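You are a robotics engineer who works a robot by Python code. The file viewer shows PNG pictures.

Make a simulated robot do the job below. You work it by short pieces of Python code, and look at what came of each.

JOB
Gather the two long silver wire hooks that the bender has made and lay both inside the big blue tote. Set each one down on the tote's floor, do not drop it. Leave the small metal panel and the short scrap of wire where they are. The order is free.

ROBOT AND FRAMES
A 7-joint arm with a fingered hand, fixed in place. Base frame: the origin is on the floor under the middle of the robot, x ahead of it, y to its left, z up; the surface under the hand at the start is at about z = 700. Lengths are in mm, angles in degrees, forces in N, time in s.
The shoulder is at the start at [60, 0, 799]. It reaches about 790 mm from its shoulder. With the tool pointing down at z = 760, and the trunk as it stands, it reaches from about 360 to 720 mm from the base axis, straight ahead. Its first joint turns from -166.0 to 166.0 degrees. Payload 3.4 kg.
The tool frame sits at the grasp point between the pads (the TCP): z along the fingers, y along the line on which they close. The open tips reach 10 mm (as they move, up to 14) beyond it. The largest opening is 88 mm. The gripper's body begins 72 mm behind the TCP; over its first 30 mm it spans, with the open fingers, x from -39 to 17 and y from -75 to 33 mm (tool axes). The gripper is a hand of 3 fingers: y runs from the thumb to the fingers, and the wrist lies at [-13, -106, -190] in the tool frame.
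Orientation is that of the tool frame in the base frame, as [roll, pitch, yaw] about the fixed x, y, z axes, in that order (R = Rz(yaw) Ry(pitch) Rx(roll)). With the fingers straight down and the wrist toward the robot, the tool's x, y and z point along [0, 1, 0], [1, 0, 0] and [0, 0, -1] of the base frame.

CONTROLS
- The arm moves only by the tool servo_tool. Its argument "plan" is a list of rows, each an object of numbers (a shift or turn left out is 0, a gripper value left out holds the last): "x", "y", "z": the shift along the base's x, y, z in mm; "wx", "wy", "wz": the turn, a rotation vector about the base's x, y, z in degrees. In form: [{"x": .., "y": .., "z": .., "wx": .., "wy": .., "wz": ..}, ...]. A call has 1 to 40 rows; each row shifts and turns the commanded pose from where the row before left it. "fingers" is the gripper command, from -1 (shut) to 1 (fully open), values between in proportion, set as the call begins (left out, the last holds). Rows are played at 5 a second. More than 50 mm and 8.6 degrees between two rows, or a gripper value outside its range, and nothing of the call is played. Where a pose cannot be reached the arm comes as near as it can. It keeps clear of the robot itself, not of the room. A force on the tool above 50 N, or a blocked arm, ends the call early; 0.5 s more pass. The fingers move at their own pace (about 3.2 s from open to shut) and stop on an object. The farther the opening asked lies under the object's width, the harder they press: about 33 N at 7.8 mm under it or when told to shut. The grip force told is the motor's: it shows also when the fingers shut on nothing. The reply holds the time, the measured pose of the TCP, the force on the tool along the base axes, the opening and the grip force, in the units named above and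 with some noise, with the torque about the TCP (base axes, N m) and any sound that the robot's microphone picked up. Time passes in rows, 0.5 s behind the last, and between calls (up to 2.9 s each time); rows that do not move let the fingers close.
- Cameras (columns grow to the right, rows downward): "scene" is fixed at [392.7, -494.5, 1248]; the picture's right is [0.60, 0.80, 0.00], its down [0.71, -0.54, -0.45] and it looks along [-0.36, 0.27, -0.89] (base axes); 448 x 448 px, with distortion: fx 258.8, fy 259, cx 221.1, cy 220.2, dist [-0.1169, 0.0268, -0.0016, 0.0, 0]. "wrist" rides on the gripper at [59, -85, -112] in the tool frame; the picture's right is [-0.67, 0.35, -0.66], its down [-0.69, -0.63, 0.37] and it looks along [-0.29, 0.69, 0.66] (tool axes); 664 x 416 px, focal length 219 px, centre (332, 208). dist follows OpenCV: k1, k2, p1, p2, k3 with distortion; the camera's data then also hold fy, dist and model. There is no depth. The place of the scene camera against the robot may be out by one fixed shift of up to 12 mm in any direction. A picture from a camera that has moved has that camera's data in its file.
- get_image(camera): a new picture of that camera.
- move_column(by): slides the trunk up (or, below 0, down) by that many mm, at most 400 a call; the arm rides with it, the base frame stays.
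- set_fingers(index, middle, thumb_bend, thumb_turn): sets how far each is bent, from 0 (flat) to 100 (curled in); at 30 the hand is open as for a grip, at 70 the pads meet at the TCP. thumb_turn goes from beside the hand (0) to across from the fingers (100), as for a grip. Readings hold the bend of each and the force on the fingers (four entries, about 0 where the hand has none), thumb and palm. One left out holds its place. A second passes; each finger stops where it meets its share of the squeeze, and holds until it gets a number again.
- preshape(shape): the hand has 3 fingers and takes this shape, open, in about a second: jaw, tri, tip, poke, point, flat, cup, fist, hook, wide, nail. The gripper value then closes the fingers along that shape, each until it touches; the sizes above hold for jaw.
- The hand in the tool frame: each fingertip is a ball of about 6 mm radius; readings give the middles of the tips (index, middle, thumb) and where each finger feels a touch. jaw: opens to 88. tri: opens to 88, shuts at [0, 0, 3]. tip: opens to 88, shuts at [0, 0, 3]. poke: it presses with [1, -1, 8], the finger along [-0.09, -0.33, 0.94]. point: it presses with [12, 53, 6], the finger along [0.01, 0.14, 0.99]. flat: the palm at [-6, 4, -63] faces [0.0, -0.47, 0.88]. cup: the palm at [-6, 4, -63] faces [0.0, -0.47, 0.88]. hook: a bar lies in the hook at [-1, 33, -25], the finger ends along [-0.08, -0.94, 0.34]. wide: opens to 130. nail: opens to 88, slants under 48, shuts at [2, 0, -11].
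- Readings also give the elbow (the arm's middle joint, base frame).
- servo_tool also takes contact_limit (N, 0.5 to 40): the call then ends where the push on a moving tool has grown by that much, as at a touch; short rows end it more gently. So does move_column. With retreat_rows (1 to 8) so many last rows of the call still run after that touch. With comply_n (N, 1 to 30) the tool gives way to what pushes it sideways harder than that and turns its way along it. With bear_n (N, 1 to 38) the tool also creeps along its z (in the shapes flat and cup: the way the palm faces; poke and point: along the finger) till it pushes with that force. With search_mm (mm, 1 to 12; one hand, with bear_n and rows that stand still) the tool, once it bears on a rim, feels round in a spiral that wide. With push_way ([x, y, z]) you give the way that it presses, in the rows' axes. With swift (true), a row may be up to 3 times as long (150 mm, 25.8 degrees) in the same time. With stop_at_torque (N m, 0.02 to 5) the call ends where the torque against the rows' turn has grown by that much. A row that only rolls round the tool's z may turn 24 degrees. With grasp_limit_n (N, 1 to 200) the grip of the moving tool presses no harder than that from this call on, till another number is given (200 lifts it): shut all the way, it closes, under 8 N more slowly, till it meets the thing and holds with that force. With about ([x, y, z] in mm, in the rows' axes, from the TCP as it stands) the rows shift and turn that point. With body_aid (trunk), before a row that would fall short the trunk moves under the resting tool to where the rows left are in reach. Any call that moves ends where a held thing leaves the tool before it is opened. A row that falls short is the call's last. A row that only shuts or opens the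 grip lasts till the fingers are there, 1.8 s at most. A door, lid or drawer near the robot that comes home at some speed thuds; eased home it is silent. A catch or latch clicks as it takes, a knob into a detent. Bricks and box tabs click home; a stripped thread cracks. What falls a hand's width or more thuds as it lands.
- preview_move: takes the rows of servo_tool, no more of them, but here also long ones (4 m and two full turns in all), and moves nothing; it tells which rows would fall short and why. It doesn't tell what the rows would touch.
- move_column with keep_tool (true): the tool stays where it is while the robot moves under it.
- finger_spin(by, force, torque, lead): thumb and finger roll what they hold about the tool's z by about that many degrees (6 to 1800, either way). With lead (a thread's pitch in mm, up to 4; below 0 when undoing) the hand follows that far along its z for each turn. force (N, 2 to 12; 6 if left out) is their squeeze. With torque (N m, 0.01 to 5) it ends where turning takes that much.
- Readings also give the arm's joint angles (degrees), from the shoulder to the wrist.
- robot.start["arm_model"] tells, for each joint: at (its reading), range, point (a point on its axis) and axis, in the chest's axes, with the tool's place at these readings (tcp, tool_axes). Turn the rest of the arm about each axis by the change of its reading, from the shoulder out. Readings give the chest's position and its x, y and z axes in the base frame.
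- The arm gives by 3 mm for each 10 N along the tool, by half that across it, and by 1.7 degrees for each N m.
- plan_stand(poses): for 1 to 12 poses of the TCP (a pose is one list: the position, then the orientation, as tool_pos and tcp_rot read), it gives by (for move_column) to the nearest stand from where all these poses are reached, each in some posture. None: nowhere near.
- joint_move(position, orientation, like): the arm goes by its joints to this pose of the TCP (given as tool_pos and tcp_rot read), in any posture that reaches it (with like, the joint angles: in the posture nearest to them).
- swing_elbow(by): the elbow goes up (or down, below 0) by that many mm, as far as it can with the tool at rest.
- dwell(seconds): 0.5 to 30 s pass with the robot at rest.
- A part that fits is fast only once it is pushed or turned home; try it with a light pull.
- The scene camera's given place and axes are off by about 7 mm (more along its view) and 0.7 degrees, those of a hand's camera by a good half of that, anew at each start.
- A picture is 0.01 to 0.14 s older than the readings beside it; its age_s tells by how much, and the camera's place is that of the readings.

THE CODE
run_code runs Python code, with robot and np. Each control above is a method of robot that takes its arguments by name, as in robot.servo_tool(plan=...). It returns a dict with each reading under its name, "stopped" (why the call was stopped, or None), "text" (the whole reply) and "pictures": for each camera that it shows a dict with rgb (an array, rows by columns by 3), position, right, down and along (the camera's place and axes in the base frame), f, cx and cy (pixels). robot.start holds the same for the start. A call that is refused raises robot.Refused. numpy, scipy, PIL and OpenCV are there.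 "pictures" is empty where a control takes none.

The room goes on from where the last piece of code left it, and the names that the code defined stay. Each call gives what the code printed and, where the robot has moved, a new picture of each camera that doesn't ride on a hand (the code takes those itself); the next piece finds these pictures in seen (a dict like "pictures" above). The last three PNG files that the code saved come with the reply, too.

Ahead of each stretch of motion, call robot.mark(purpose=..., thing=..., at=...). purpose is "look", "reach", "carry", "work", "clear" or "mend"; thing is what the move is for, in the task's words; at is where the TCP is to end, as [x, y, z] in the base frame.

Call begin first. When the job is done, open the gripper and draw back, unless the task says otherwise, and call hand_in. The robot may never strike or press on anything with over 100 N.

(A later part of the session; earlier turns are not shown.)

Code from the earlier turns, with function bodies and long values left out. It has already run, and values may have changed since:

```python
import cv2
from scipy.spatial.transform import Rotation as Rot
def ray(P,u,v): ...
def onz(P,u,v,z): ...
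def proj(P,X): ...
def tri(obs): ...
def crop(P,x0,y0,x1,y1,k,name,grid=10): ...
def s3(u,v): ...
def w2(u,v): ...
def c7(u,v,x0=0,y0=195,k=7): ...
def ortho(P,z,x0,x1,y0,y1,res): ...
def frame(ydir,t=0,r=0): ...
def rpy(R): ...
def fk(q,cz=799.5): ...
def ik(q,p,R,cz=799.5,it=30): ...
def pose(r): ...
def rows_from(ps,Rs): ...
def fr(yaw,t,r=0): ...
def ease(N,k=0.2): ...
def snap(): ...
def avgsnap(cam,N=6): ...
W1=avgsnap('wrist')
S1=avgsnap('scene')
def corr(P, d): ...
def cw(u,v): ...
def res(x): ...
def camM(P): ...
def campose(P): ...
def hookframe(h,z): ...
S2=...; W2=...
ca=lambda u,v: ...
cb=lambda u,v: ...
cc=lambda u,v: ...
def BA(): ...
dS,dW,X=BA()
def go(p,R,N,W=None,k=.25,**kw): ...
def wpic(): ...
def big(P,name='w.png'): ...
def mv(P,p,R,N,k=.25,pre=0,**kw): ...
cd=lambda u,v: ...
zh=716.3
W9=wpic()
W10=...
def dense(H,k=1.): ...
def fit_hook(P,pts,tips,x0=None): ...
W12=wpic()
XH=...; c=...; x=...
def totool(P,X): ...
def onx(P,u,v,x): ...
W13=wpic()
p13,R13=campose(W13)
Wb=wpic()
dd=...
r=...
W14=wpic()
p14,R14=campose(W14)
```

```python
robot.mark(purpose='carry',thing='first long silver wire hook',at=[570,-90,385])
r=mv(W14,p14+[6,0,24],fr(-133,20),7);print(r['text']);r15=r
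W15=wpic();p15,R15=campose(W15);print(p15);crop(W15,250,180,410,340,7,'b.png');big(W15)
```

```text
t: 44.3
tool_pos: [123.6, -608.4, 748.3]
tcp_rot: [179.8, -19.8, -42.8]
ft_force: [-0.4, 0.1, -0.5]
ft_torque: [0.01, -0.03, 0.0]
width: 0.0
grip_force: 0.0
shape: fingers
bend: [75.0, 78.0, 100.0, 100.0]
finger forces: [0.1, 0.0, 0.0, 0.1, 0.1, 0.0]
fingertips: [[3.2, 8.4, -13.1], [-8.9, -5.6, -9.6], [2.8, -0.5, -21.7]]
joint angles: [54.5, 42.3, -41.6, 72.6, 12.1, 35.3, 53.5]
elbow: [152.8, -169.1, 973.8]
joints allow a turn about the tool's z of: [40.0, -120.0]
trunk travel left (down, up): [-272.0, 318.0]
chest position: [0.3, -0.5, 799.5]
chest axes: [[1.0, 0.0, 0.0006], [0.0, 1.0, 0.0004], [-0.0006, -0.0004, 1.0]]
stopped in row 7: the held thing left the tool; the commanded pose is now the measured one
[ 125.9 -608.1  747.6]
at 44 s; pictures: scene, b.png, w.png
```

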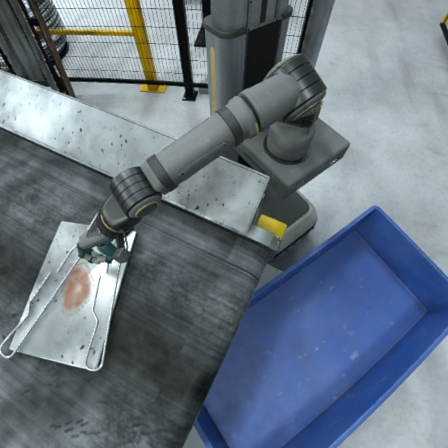

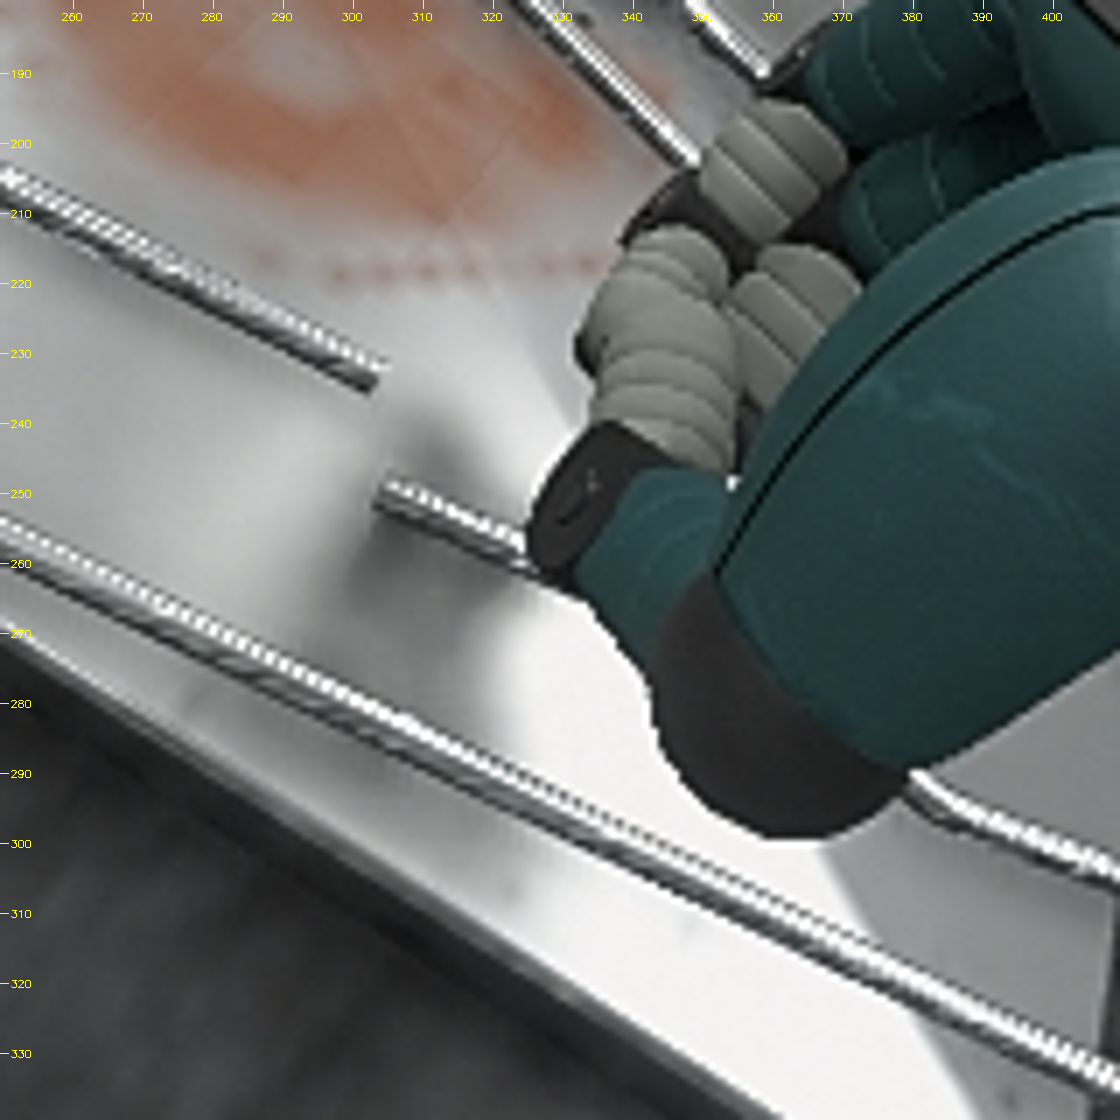

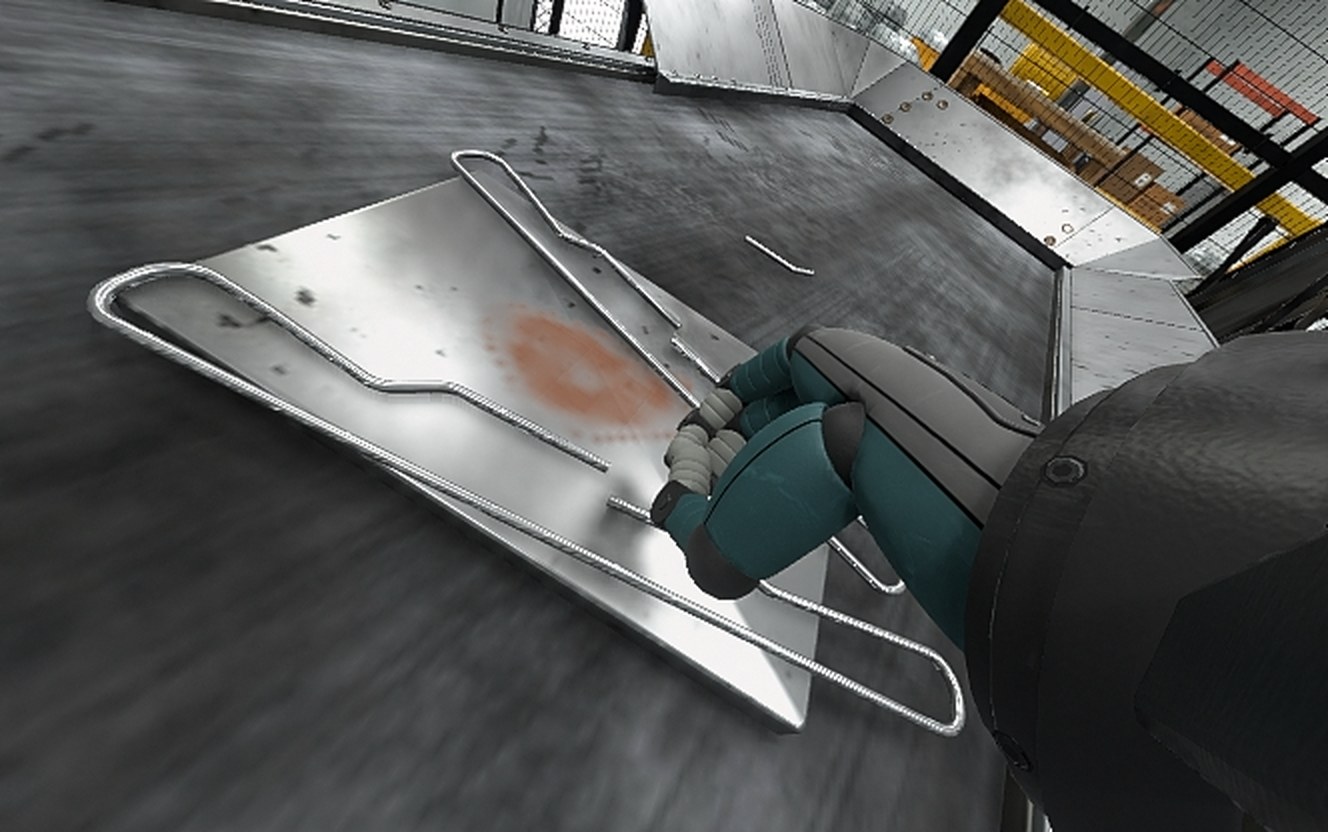

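```python
Wc=corr(W15,dW)
s0=onz(Wc,*cd(1100,1074),zh);s1=onz(Wc,*cd(20,542),zh);a=(s1-s0)/np.linalg.norm(s1-s0);n=np.array([a[1],-a[0],0]);yaw=np.degrees(np.arctan2(n[1],n[0]));print(yaw)
t0=onz(Wc,*cd(380,492),zh);print(t0,(t0-s0)@n)
for uv in [cd(10,625),cd(400,872),cd(770,1112)]:
    v=onz(Wc,*uv,713.5);print('edge',v,(v-t0)@a,(v-s0)@n)
print('spot',onz(Wc,*w2(305,297),713.5),X['spot'],'c1',onz(Wc,*w2(803,729),712),X['c1'])
print('B tips',onz(Wc,*w2(672,340),716.3),onz(Wc,*w2(681,325),716.3))
for xx in(-2,-3):print('DIP 91',onx(W13,*cd(736,388),xx),'83',onx(W14,*cd(686,382),xx),'93',onx(W9,*cd(752,368),xx))
crop(seen['scene'],0,175,170,390,6,'s.png');
```

```text
-128.38779314020223
[ 130.7 -618.6  716.3] 25.04353904600838
edge [ 173.6 -611.4  713.5] 29.08945470923693 -7.217244748633232
edge [ 139.3 -577.3  713.5] -18.918769837602415 -12.606924059056842
edge [ 106.5 -544.1  713.5] -65.29566839655209 -18.313086219643814
spot [ 236.1 -730.7  713.5] [ 235.2 -731.5  713.3] c1 [  78.8 -517.9  712. ] [  78.2 -518.7  712.1]
B tips [  62.2 -713.8  716.3] [  50.3 -727.3  716.3]
DIP 91 [ -2.   -0.  -25.7] 83 [ -2.    4.  -17.5] 93 [ -2.    2.1 -27. ]
DIP 91 [ -3.    1.4 -24.3] 83 [ -3.    5.6 -15.9] 93 [ -3.    3.6 -25.6]
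at 44 s; pictures: s.png
```

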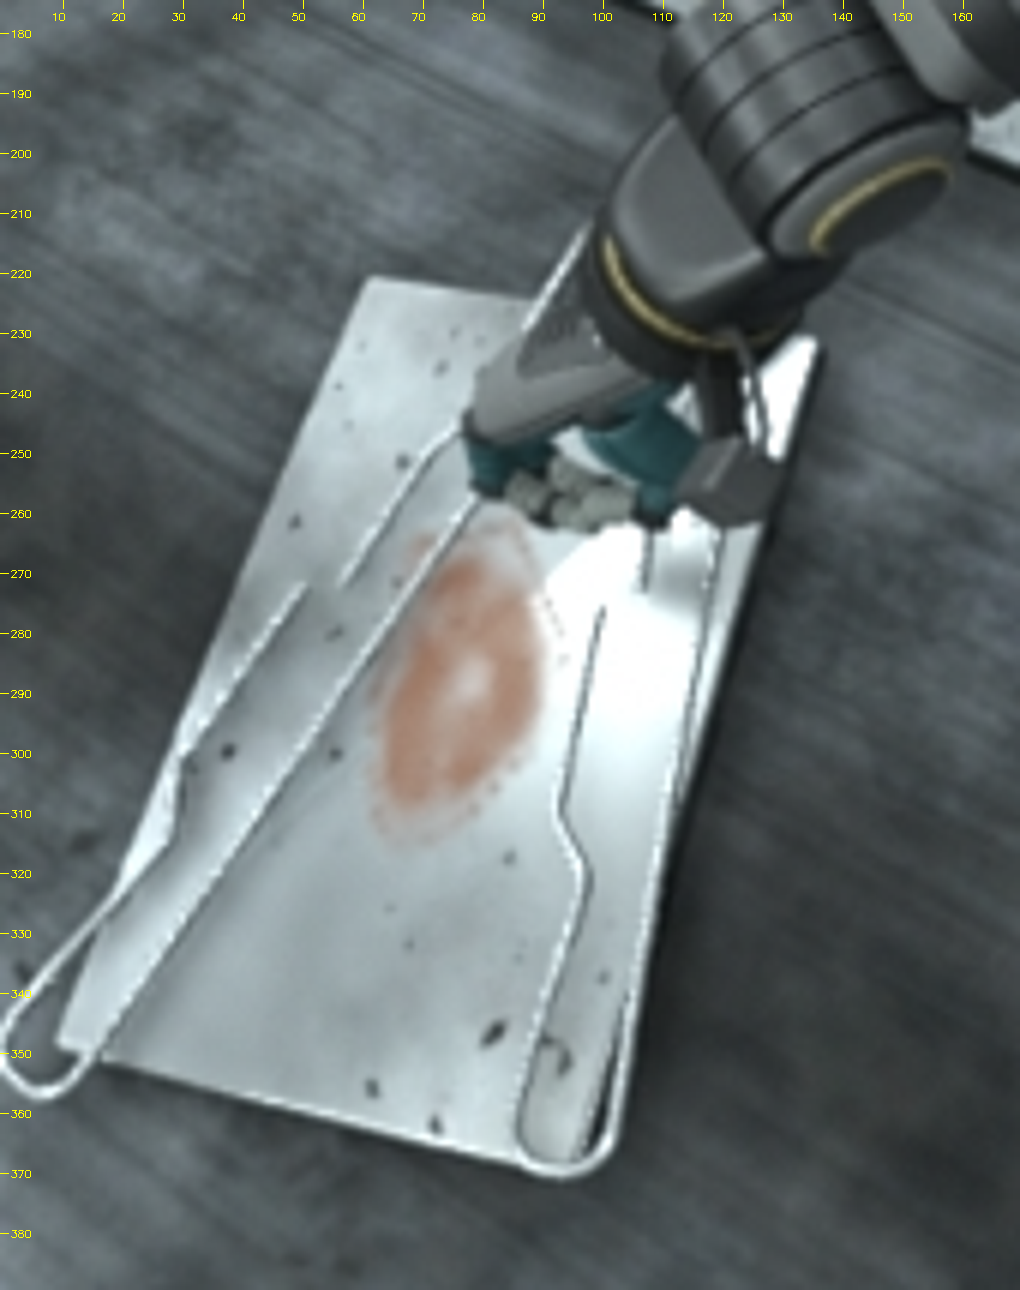

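```python
RA=fr(yaw,26)
def target(t0,s0,a,n,R,xs=-7,ns=13,zb=721.6):
    m=t0+xs*a+(ns-(t0-s0)@n)*n;m[2]=zb
    return m-R.apply([0.3,-.75,-10.5])
gA=target(t0,s0,a,n,RA,-8,15.5);print(gA)
robot.mark(purpose='mend',thing='first long silver wire hook',at=[float(v) for v in gA])
r=robot.preshape(shape='nail');print(r['bend'],r['width'])
r=mv(W15,gA+[0,0,15],RA,6,fingers=-0.12);print(r['text'])
W16=wpic();p16,R16=campose(W16);print(p16);crop(W16,250,180,410,340,7,'b.png');
```

```text
[ 133.3 -609.4  712. ]
[50.0, 91.0, 38.0, 100.0] 47.7
t: 47.2
tool_pos: [130.5, -610.6, 726.4]
tcp_rot: [-179.9, -26.0, -38.6]
ft_force: [-0.2, 0.3, -0.2]
ft_torque: [0.0, 0.03, 0.0]
width: 38.4
grip_force: 0.1
shape: nail
bend: [61.0, 93.0, 40.0, 100.0]
finger forces: [0.0, 0.0, 0.1, 0.1, 0.0, 0.1]
fingertips: [[1.3, 25.9, -10.9], [-7.5, -2.4, -39.7], [0.6, -26.1, -10.6]]
joint angles: [59.4, 39.0, -33.5, 80.1, 17.2, 23.5, 45.6]
elbow: [137.6, -171.2, 983.3]
joints allow a turn about the tool's z of: [50.0, -120.0]
trunk travel left (down, up): [-272.0, 318.0]
chest position: [0.2, -0.5, 799.5]
chest axes: [[1.0, 0.0, 0.0007], [0.0, 1.0, 0.0004], [-0.0007, -0.0004, 1.0]]
[ 130.8 -609.8  727.7]
at 47 s; pictures: scene, b.png
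```

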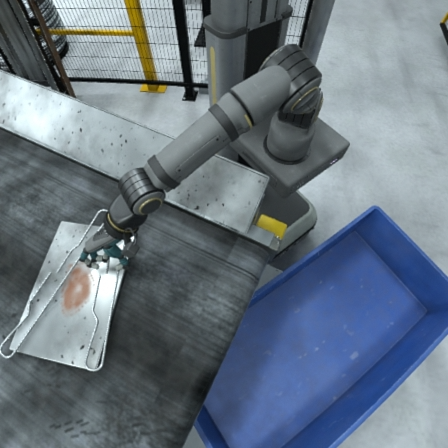

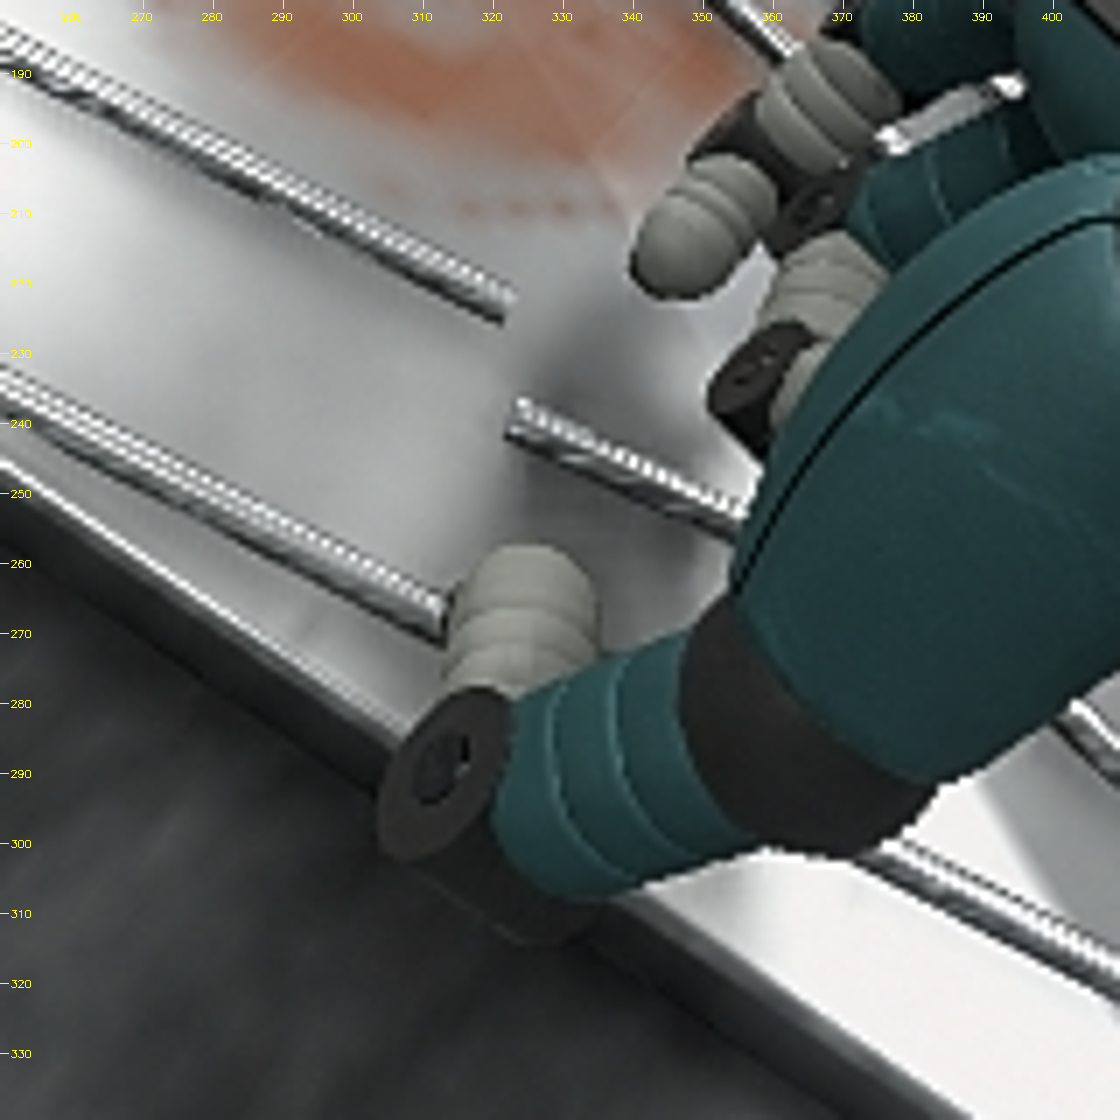

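```python
Wc=corr(W16,dW)
s0=onz(Wc,*cd(1100,972),zh);s1=onz(Wc,*cd(20,402),zh);a=(s1-s0)/np.linalg.norm(s1-s0);n=np.array([a[1],-a[0],0]);print(np.degrees(np.arctan2(n[1],n[0])))
t0=onz(Wc,*cd(510,416),zh);gA=target(t0,s0,a,n,R16,-7,15);d=gA-p16;print(gA,d,d@a,d@n)
assert np.linalg.norm(d[:2])<5
plan=[dict(x=d[0]*.4,y=d[1]*.4,z=-3.5),dict(x=d[0]*.4,y=d[1]*.4,z=-4.5),dict(z=-3),dict(z=-2)]+[dict(z=-1.)]*9
r=robot.servo_tool(plan=plan,contact_limit=2.5);print(r['text'])
Wa=wpic();print(campose(Wa)[0]);crop(Wa,250,180,410,340,7,'a.png')
if r['stopped'] and campose(Wa)[0][2]<714 and r['finger forces'][1]<.4:
    r=robot.servo_tool(plan=[dict(z=0)]*4,fingers=-1,grasp_limit_n=5,bear_n=3,push_way=[0,0,-1]);print(r['text'])
    W17=wpic();print(campose(W17)[0]);crop(W17,250,180,410,340,7,'b.png');
```

```text
-128.49871744367903
[ 132.9 -609.9  712. ] [  2.1  -0.1 -15.7] 1.6713308064074501 -1.2582992105081547
t: 50.1
tool_pos: [133.8, -610.0, 712.1]
tcp_rot: [-180.0, -26.0, -38.5]
ft_force: [-1.1, 0.5, 0.0]
ft_torque: [-0.04, 0.01, 0.0]
width: 38.8
grip_force: 0.1
shape: nail
bend: [60.0, 93.0, 40.0, 100.0]
finger forces: [0.0, 0.0, 0.0, 0.0, 0.0, 0.0]
fingertips: [[1.3, 25.9, -10.9], [-7.5, -2.4, -39.7], [-0.4, -25.9, -11.1]]
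joint angles: [59.3, 40.3, -33.0, 81.2, 17.6, 21.2, 45.8]
elbow: [139.4, -171.0, 979.9]
joints allow a turn about the tool's z of: [50.0, -120.0]
trunk travel left (down, up): [-272.0, 318.0]
chest position: [0.2, -0.5, 799.5]
chest axes: [[1.0, 0.0, 0.0007], [0.0, 1.0, 0.0004], [-0.0007, -0.0004, 1.0]]
stopped in row 12: the force on the tool changed by as much as was asked; the commanded pose now lies on the row's line, as far along as the tool got
[ 134.1 -608.2  710.6]
t: 52.3
tool_pos: [132.6, -609.6, 710.2]
tcp_rot: [-179.9, -25.9, -38.5]
ft_force: [-0.2, 1.2, 4.3]
mean force: [0.19, 1.33, 3.94]
ft_torque: [0.09, -0.04, 0.06]
width: 26.0
grip_force: 4.9
shape: nail
bend: [70.0, 99.0, 50.0, 100.0]
finger forces: [5.6, 0.0, 0.0, 0.1, 8.4, 0.0]
fingertips: [[2.0, 18.9, -9.9], [-7.9, -2.3, -47.6], [0.2, -21.2, -10.6]]
touch: [[-0.2, 14.8, -7.5], -, [-0.4, -17.5, -5.8]]
joint angles: [59.5, 40.4, -32.8, 81.3, 17.8, 21.1, 45.6]
elbow: [139.7, -175.0, 979.8]
joints allow a turn about the tool's z of: [50.0, -120.0]
trunk travel left (down, up): [-272.0, 318.0]
chest position: [0.2, -0.1, 799.6]
chest axes: [[1.0, 0.0, 0.0008], [0.0, 1.0, -0.0002], [-0.0008, 0.0002, 1.0]]
[ 133.8 -607.9  710. ]
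at 52 s; pictures: scene, a.png, b.png
```

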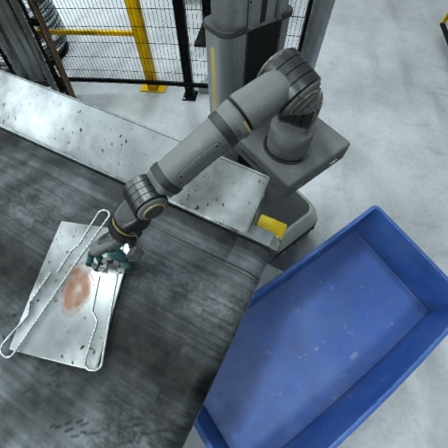

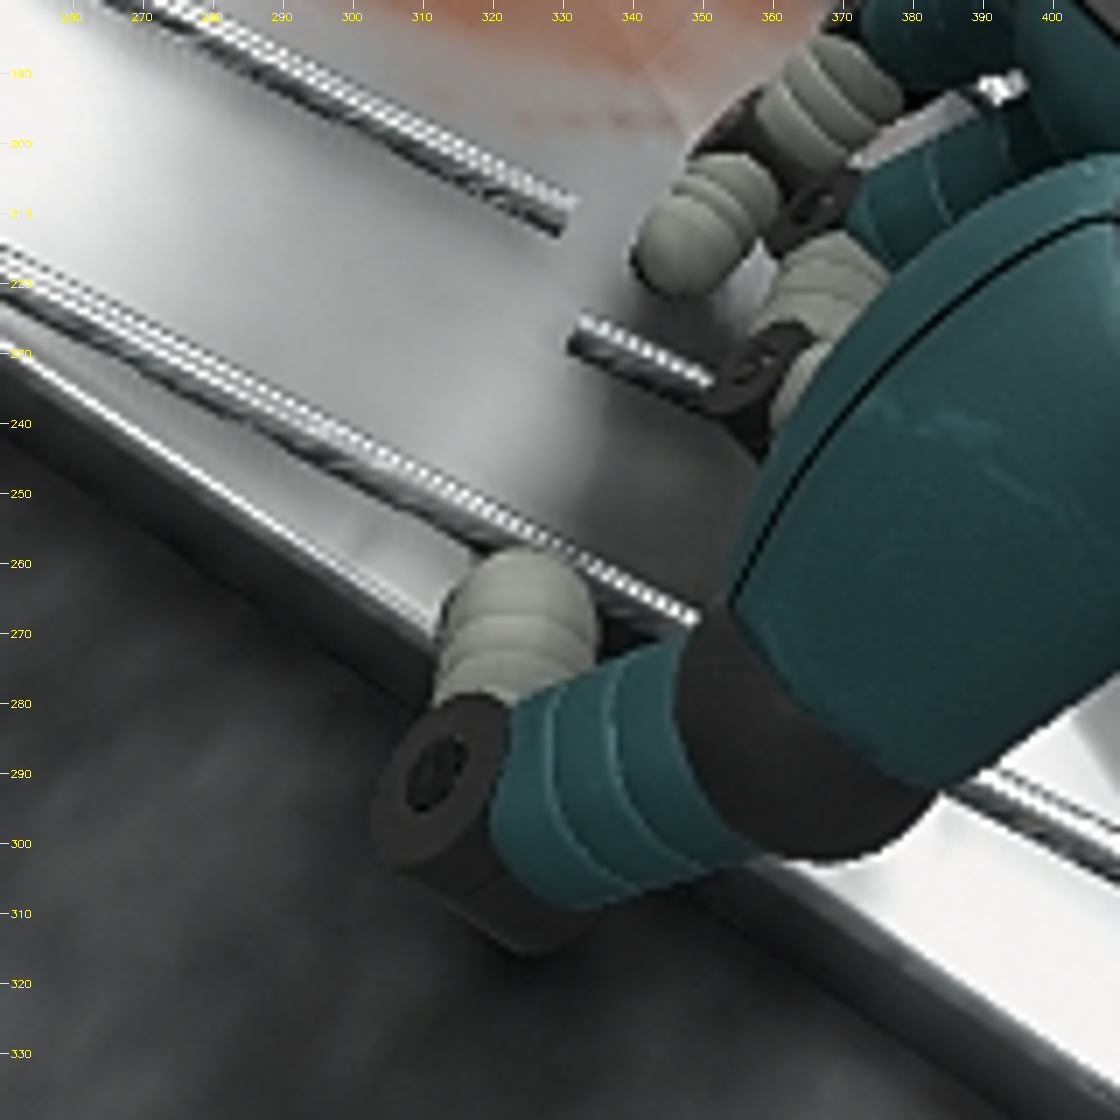

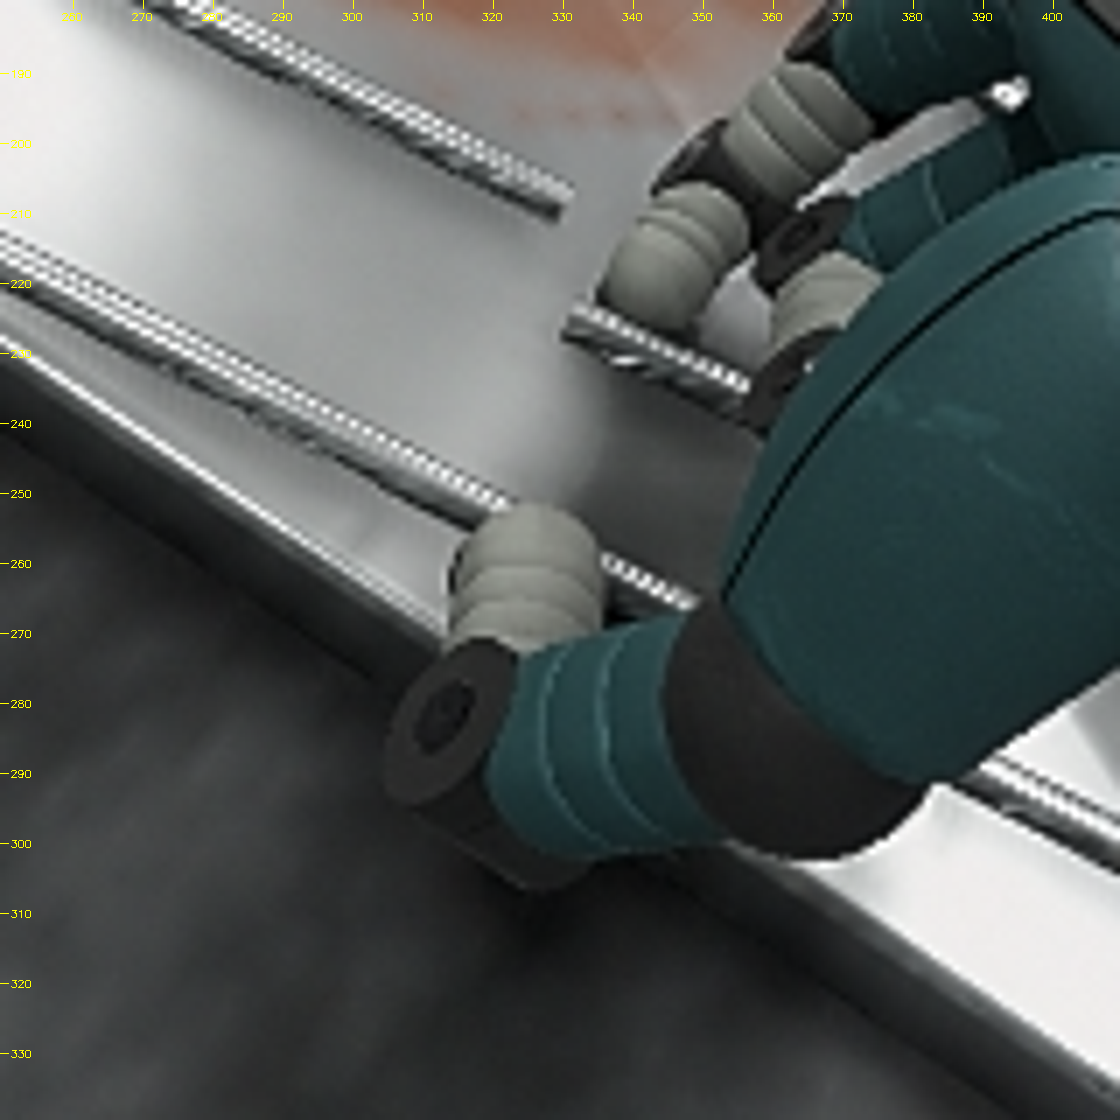

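```python
robot.mark(purpose='carry',thing='first long silver wire hook',at=[570,-90,385])
r=robot.servo_tool(plan=[dict(z=0),dict(z=1),dict(z=3),dict(z=3)],fingers=-1,grasp_limit_n=20);print(r['finger forces'],r['width'],r['touch'])
r=robot.set_fingers(middle=88);print(r['finger forces'],r['bend'],r['width'])
if r['width']>18:
    r=robot.servo_tool(plan=[dict(z=2),dict(z=3),dict(z=4),dict(z=4),dict(z=3),dict(z=2)]);print(r['text'])
W18=wpic();p18,R18=campose(W18);print(p18);crop(W18,250,180,410,340,7,'b.png');big(W18)
```

```text
[10.1, 0.0, 0.1, 0.1, 10.2, 0.0] 23.8 [[-0.9, 14.7, -6.1], None, [-0.6, -17.2, -4.9]]
[10.5, 0.0, 0.0, 0.0, 10.6, 0.0] [70.0, 94.0, 50.0, 100.0] 23.7
t: 56.2
tool_pos: [131.8, -610.6, 735.0]
tcp_rot: [-180.0, -26.0, -38.5]
ft_force: [-0.5, 0.0, -0.8]
ft_torque: [0.0, 0.03, 0.0]
width: 23.7
grip_force: 10.1
shape: fingers
bend: [70.0, 94.0, 50.0, 100.0]
finger forces: [9.9, 0.0, 0.0, 0.0, 9.8, 0.0]
fingertips: [[2.0, 18.9, -9.9], [-7.6, -7.1, -39.7], [1.8, -21.1, -10.9]]
touch: [[-1.8, 14.2, -5.4], -, [-0.5, -17.0, -4.9]]
joint angles: [58.8, 38.5, -34.2, 79.8, 16.9, 24.4, 45.9]
elbow: [139.5, -170.2, 986.5]
joints allow a turn about the tool's z of: [50.0, -120.0]
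trunk travel left (down, up): [-272.0, 318.0]
chest position: [0.2, -0.6, 799.5]
chest axes: [[1.0, 0.0, 0.0007], [0.0, 1.0, 0.0005], [-0.0007, -0.0005, 1.0]]
[ 134.  -609.   733.4]
at 56 s; pictures: scene, b.png, w.png
```

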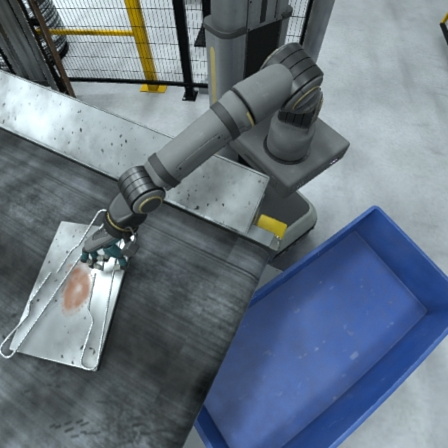

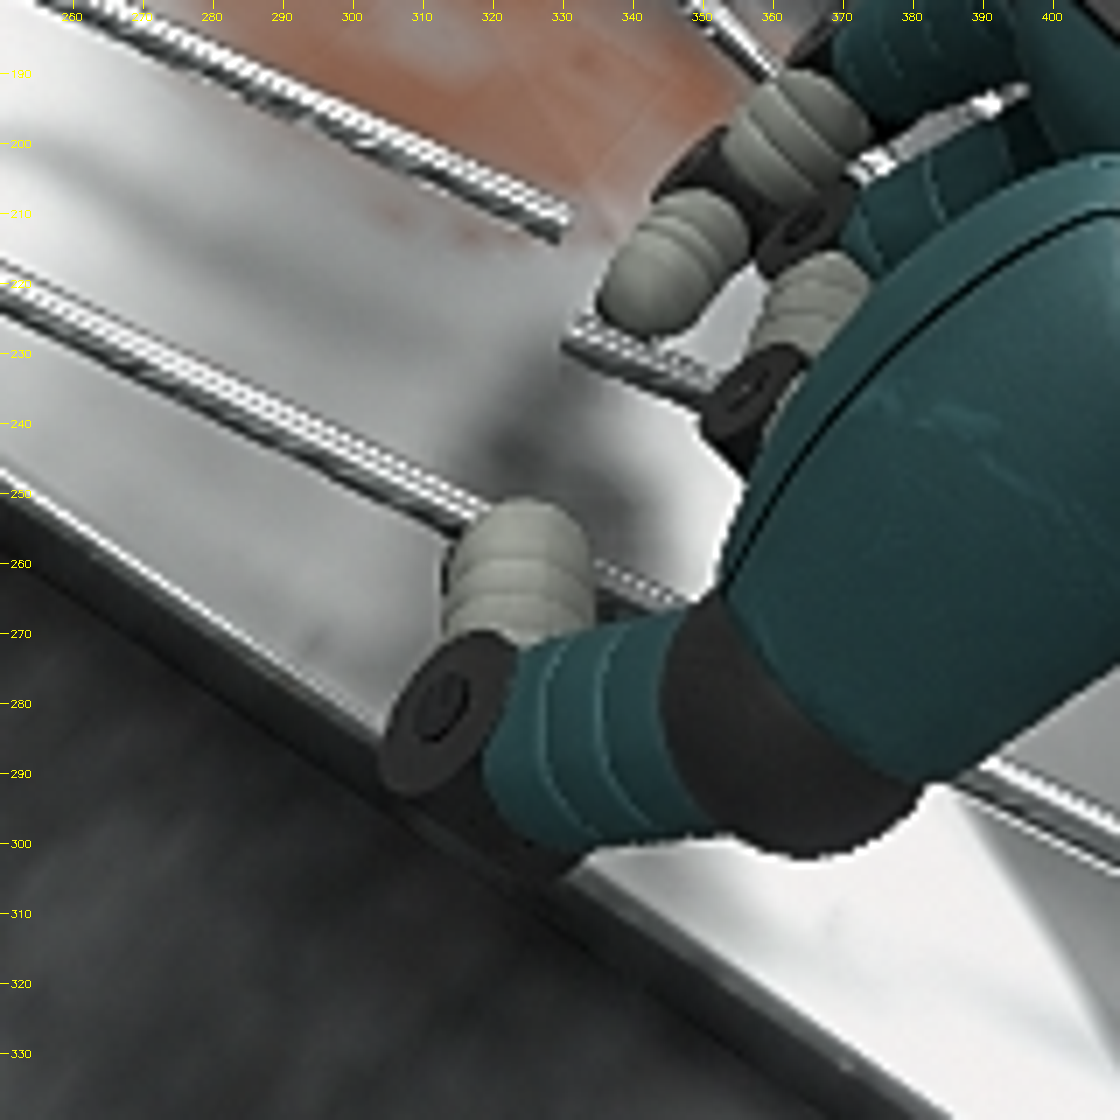

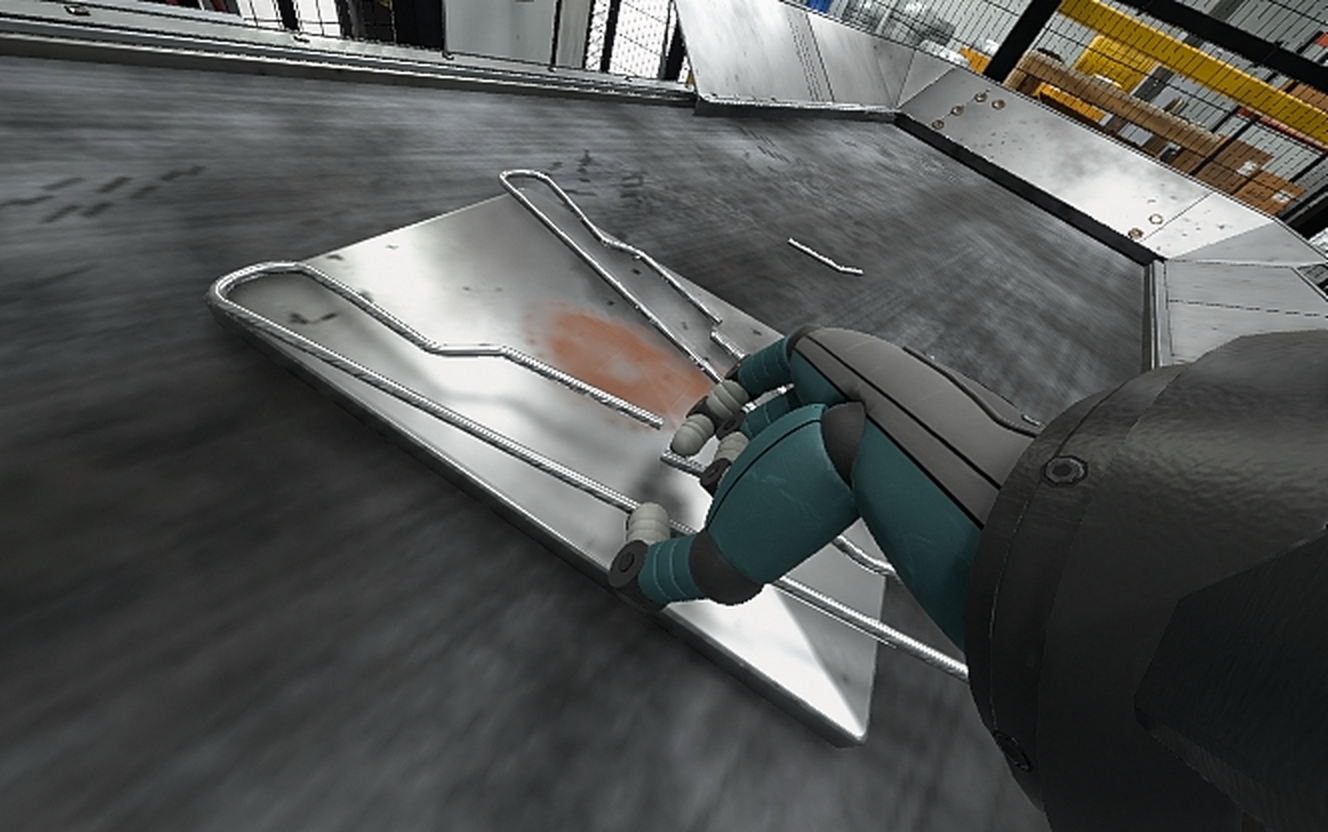

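```python
x,c,XH=fit_hook(W18,[(630,504),(500,442),(400,391),(300,341),(235,308),(218,291),(245,272),(280,266),(310,273),(370,308),(435,349),(500,351),(580,387),(800,590),(900,639),(955,668),(845,549),(880,567)],[(662,456),(661,424)],x0=[4,-14,-3,0,-30,0])
print(x,c);print(XH[[0,8,17,18,-1]]);x18=x
crop(W18,90,120,230,200,9,'a.png');crop(W18,305,200,375,280,14,'b.png',5);crop(avgsnap('scene',2),50,220,150,385,8,'s.png');
```

```text
[  4.5 -13.5  -1.4   1.2 -31.7   2.8] 7.113215746055083
[[ 127.3 -621.   735.7]
 [   5.9 -490.   754.2]
 [ 283.8 -729.7  717.3]
 [ 281.7 -736.4  716.9]
 [ 125.2 -635.3  734.6]]
at 56 s; pictures: a.png, b.png, s.png
```

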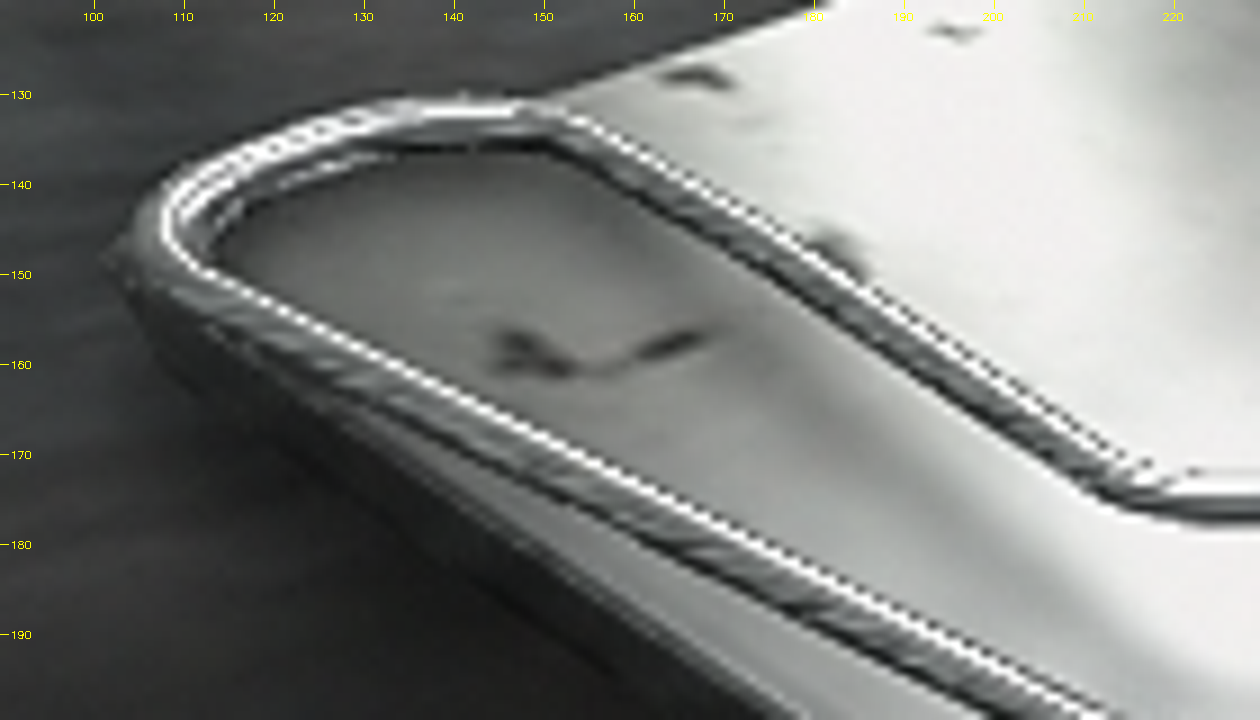

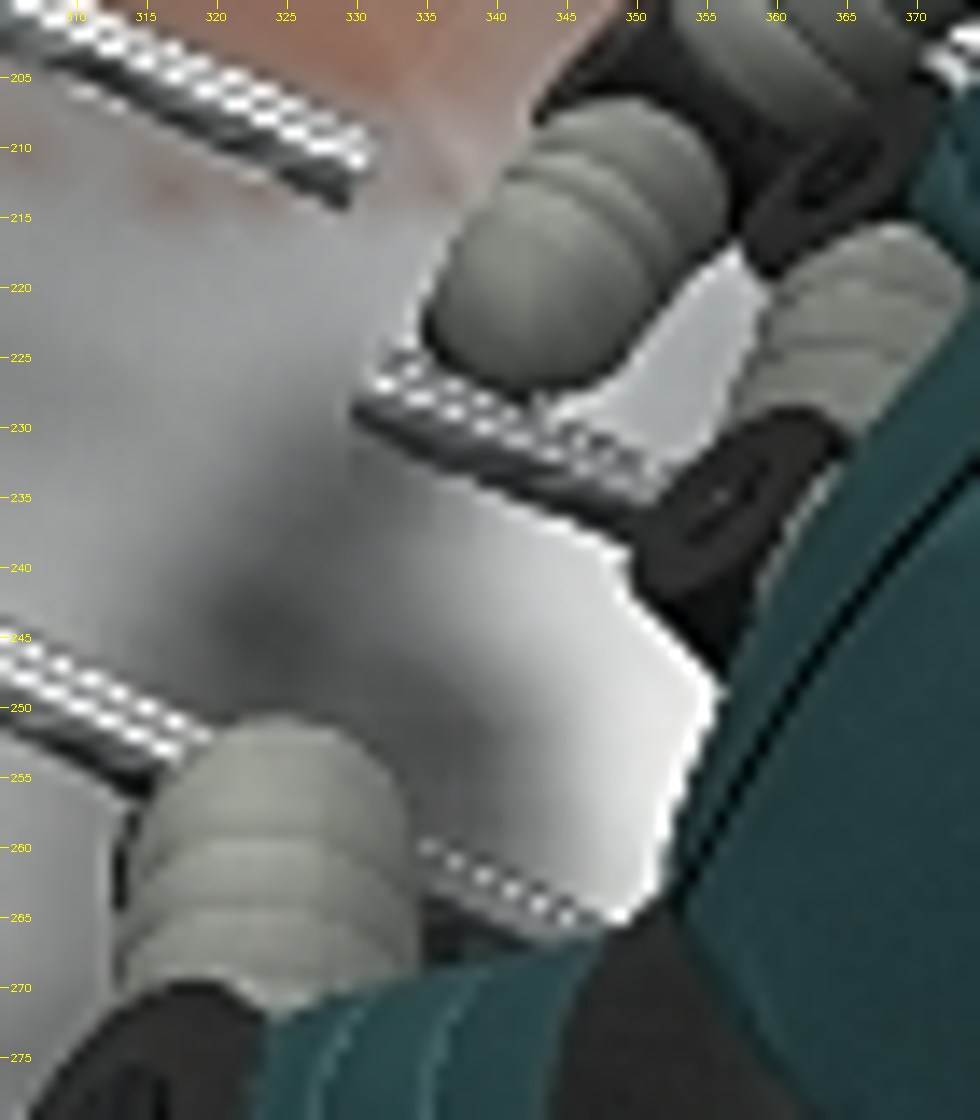

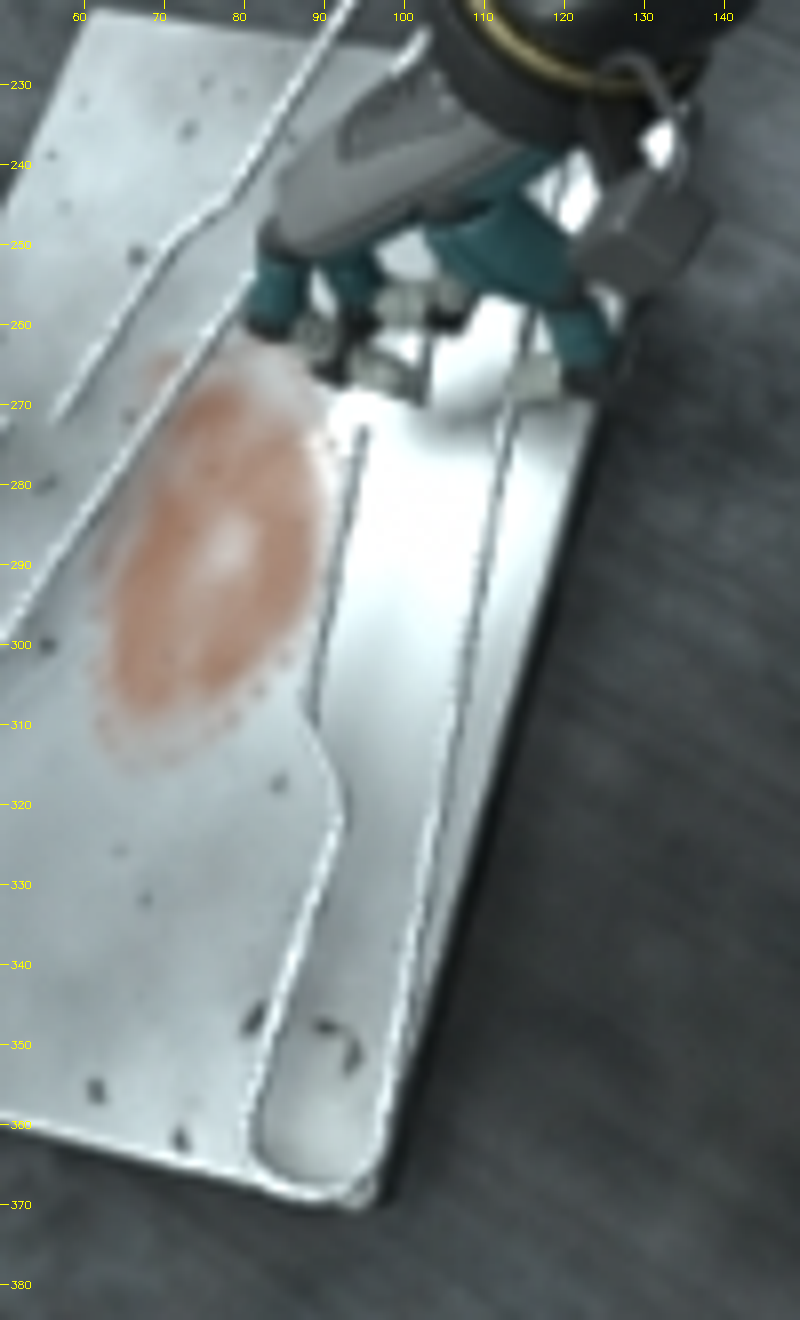

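```python
d=XH[14]-XH[10];hd=np.degrees(np.arctan2(d[1],d[0]));print(hd)
pin=np.array([1,-1,-3.5]);P0=p18+R18.apply(pin);P1=np.array([222,-598,719.])
turn=-14-hd;u=ease(14,.3)
zz=np.interp(u,[0,.3,.8,1],[P0[2],727,725,P1[2]])
Rs=[Rot.from_euler('z',turn*x,degrees=True)*R18 for x in u]
ps=[np.r_[(P0+(P1-P0)*x)[:2],z]-R.apply(pin) for x,z,R in zip(u,zz,Rs)]
robot.mark(purpose='mend',thing='first long silver wire hook',at=[float(ps[-1][0]),float(ps[-1][1]),709.])
plan=rows_from(ps,Rs);pv=robot.preview_move(plan=plan);print(pv['text'])
assert 'every row is in reach' in pv['text']
r=robot.servo_tool(plan=plan);print(r['text'])
W19=wpic();p19,R19=campose(W19);print(p19);big(W19)
```

```text
-40.76693641754448
every row is in reach
fingertips at the last pose, as now bent (base frame): [[215.0, -618.0, 726.0], [198.0, -589.0, 748.0], [222.0, -579.0, 727.0]]
t: 59.4
tool_pos: [220.3, -598.8, 715.0]
tcp_rot: [179.9, -26.0, -11.9]
ft_force: [0.3, 0.0, -1.8]
ft_torque: [0.02, -0.01, 0.02]
width: 23.7
grip_force: 10.0
shape: fingers
bend: [70.0, 94.0, 50.0, 100.0]
finger forces: [9.9, 0.0, 0.0, 0.0, 9.8, 0.1]
fingertips: [[2.0, 18.9, -9.9], [-7.6, -7.1, -39.7], [1.8, -21.1, -10.9]]
touch: [[-1.2, 13.2, -4.8], -, [-1.5, -16.9, -5.2]]
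joint angles: [74.6, 38.6, -6.8, 76.8, 23.6, 22.1, 14.0]
elbow: [105.4, -184.9, 982.5]
joints allow a turn about the tool's z of: [50.0, -80.0]
trunk travel left (down, up): [-272.0, 318.0]
chest position: [0.3, -0.6, 799.5]
chest axes: [[1.0, 0.0, 0.0007], [0.0, 1.0, 0.0005], [-0.0007, -0.0005, 1.0]]
[ 221.1 -598.1  714.3]
at 59 s; pictures: scene, w.png
```

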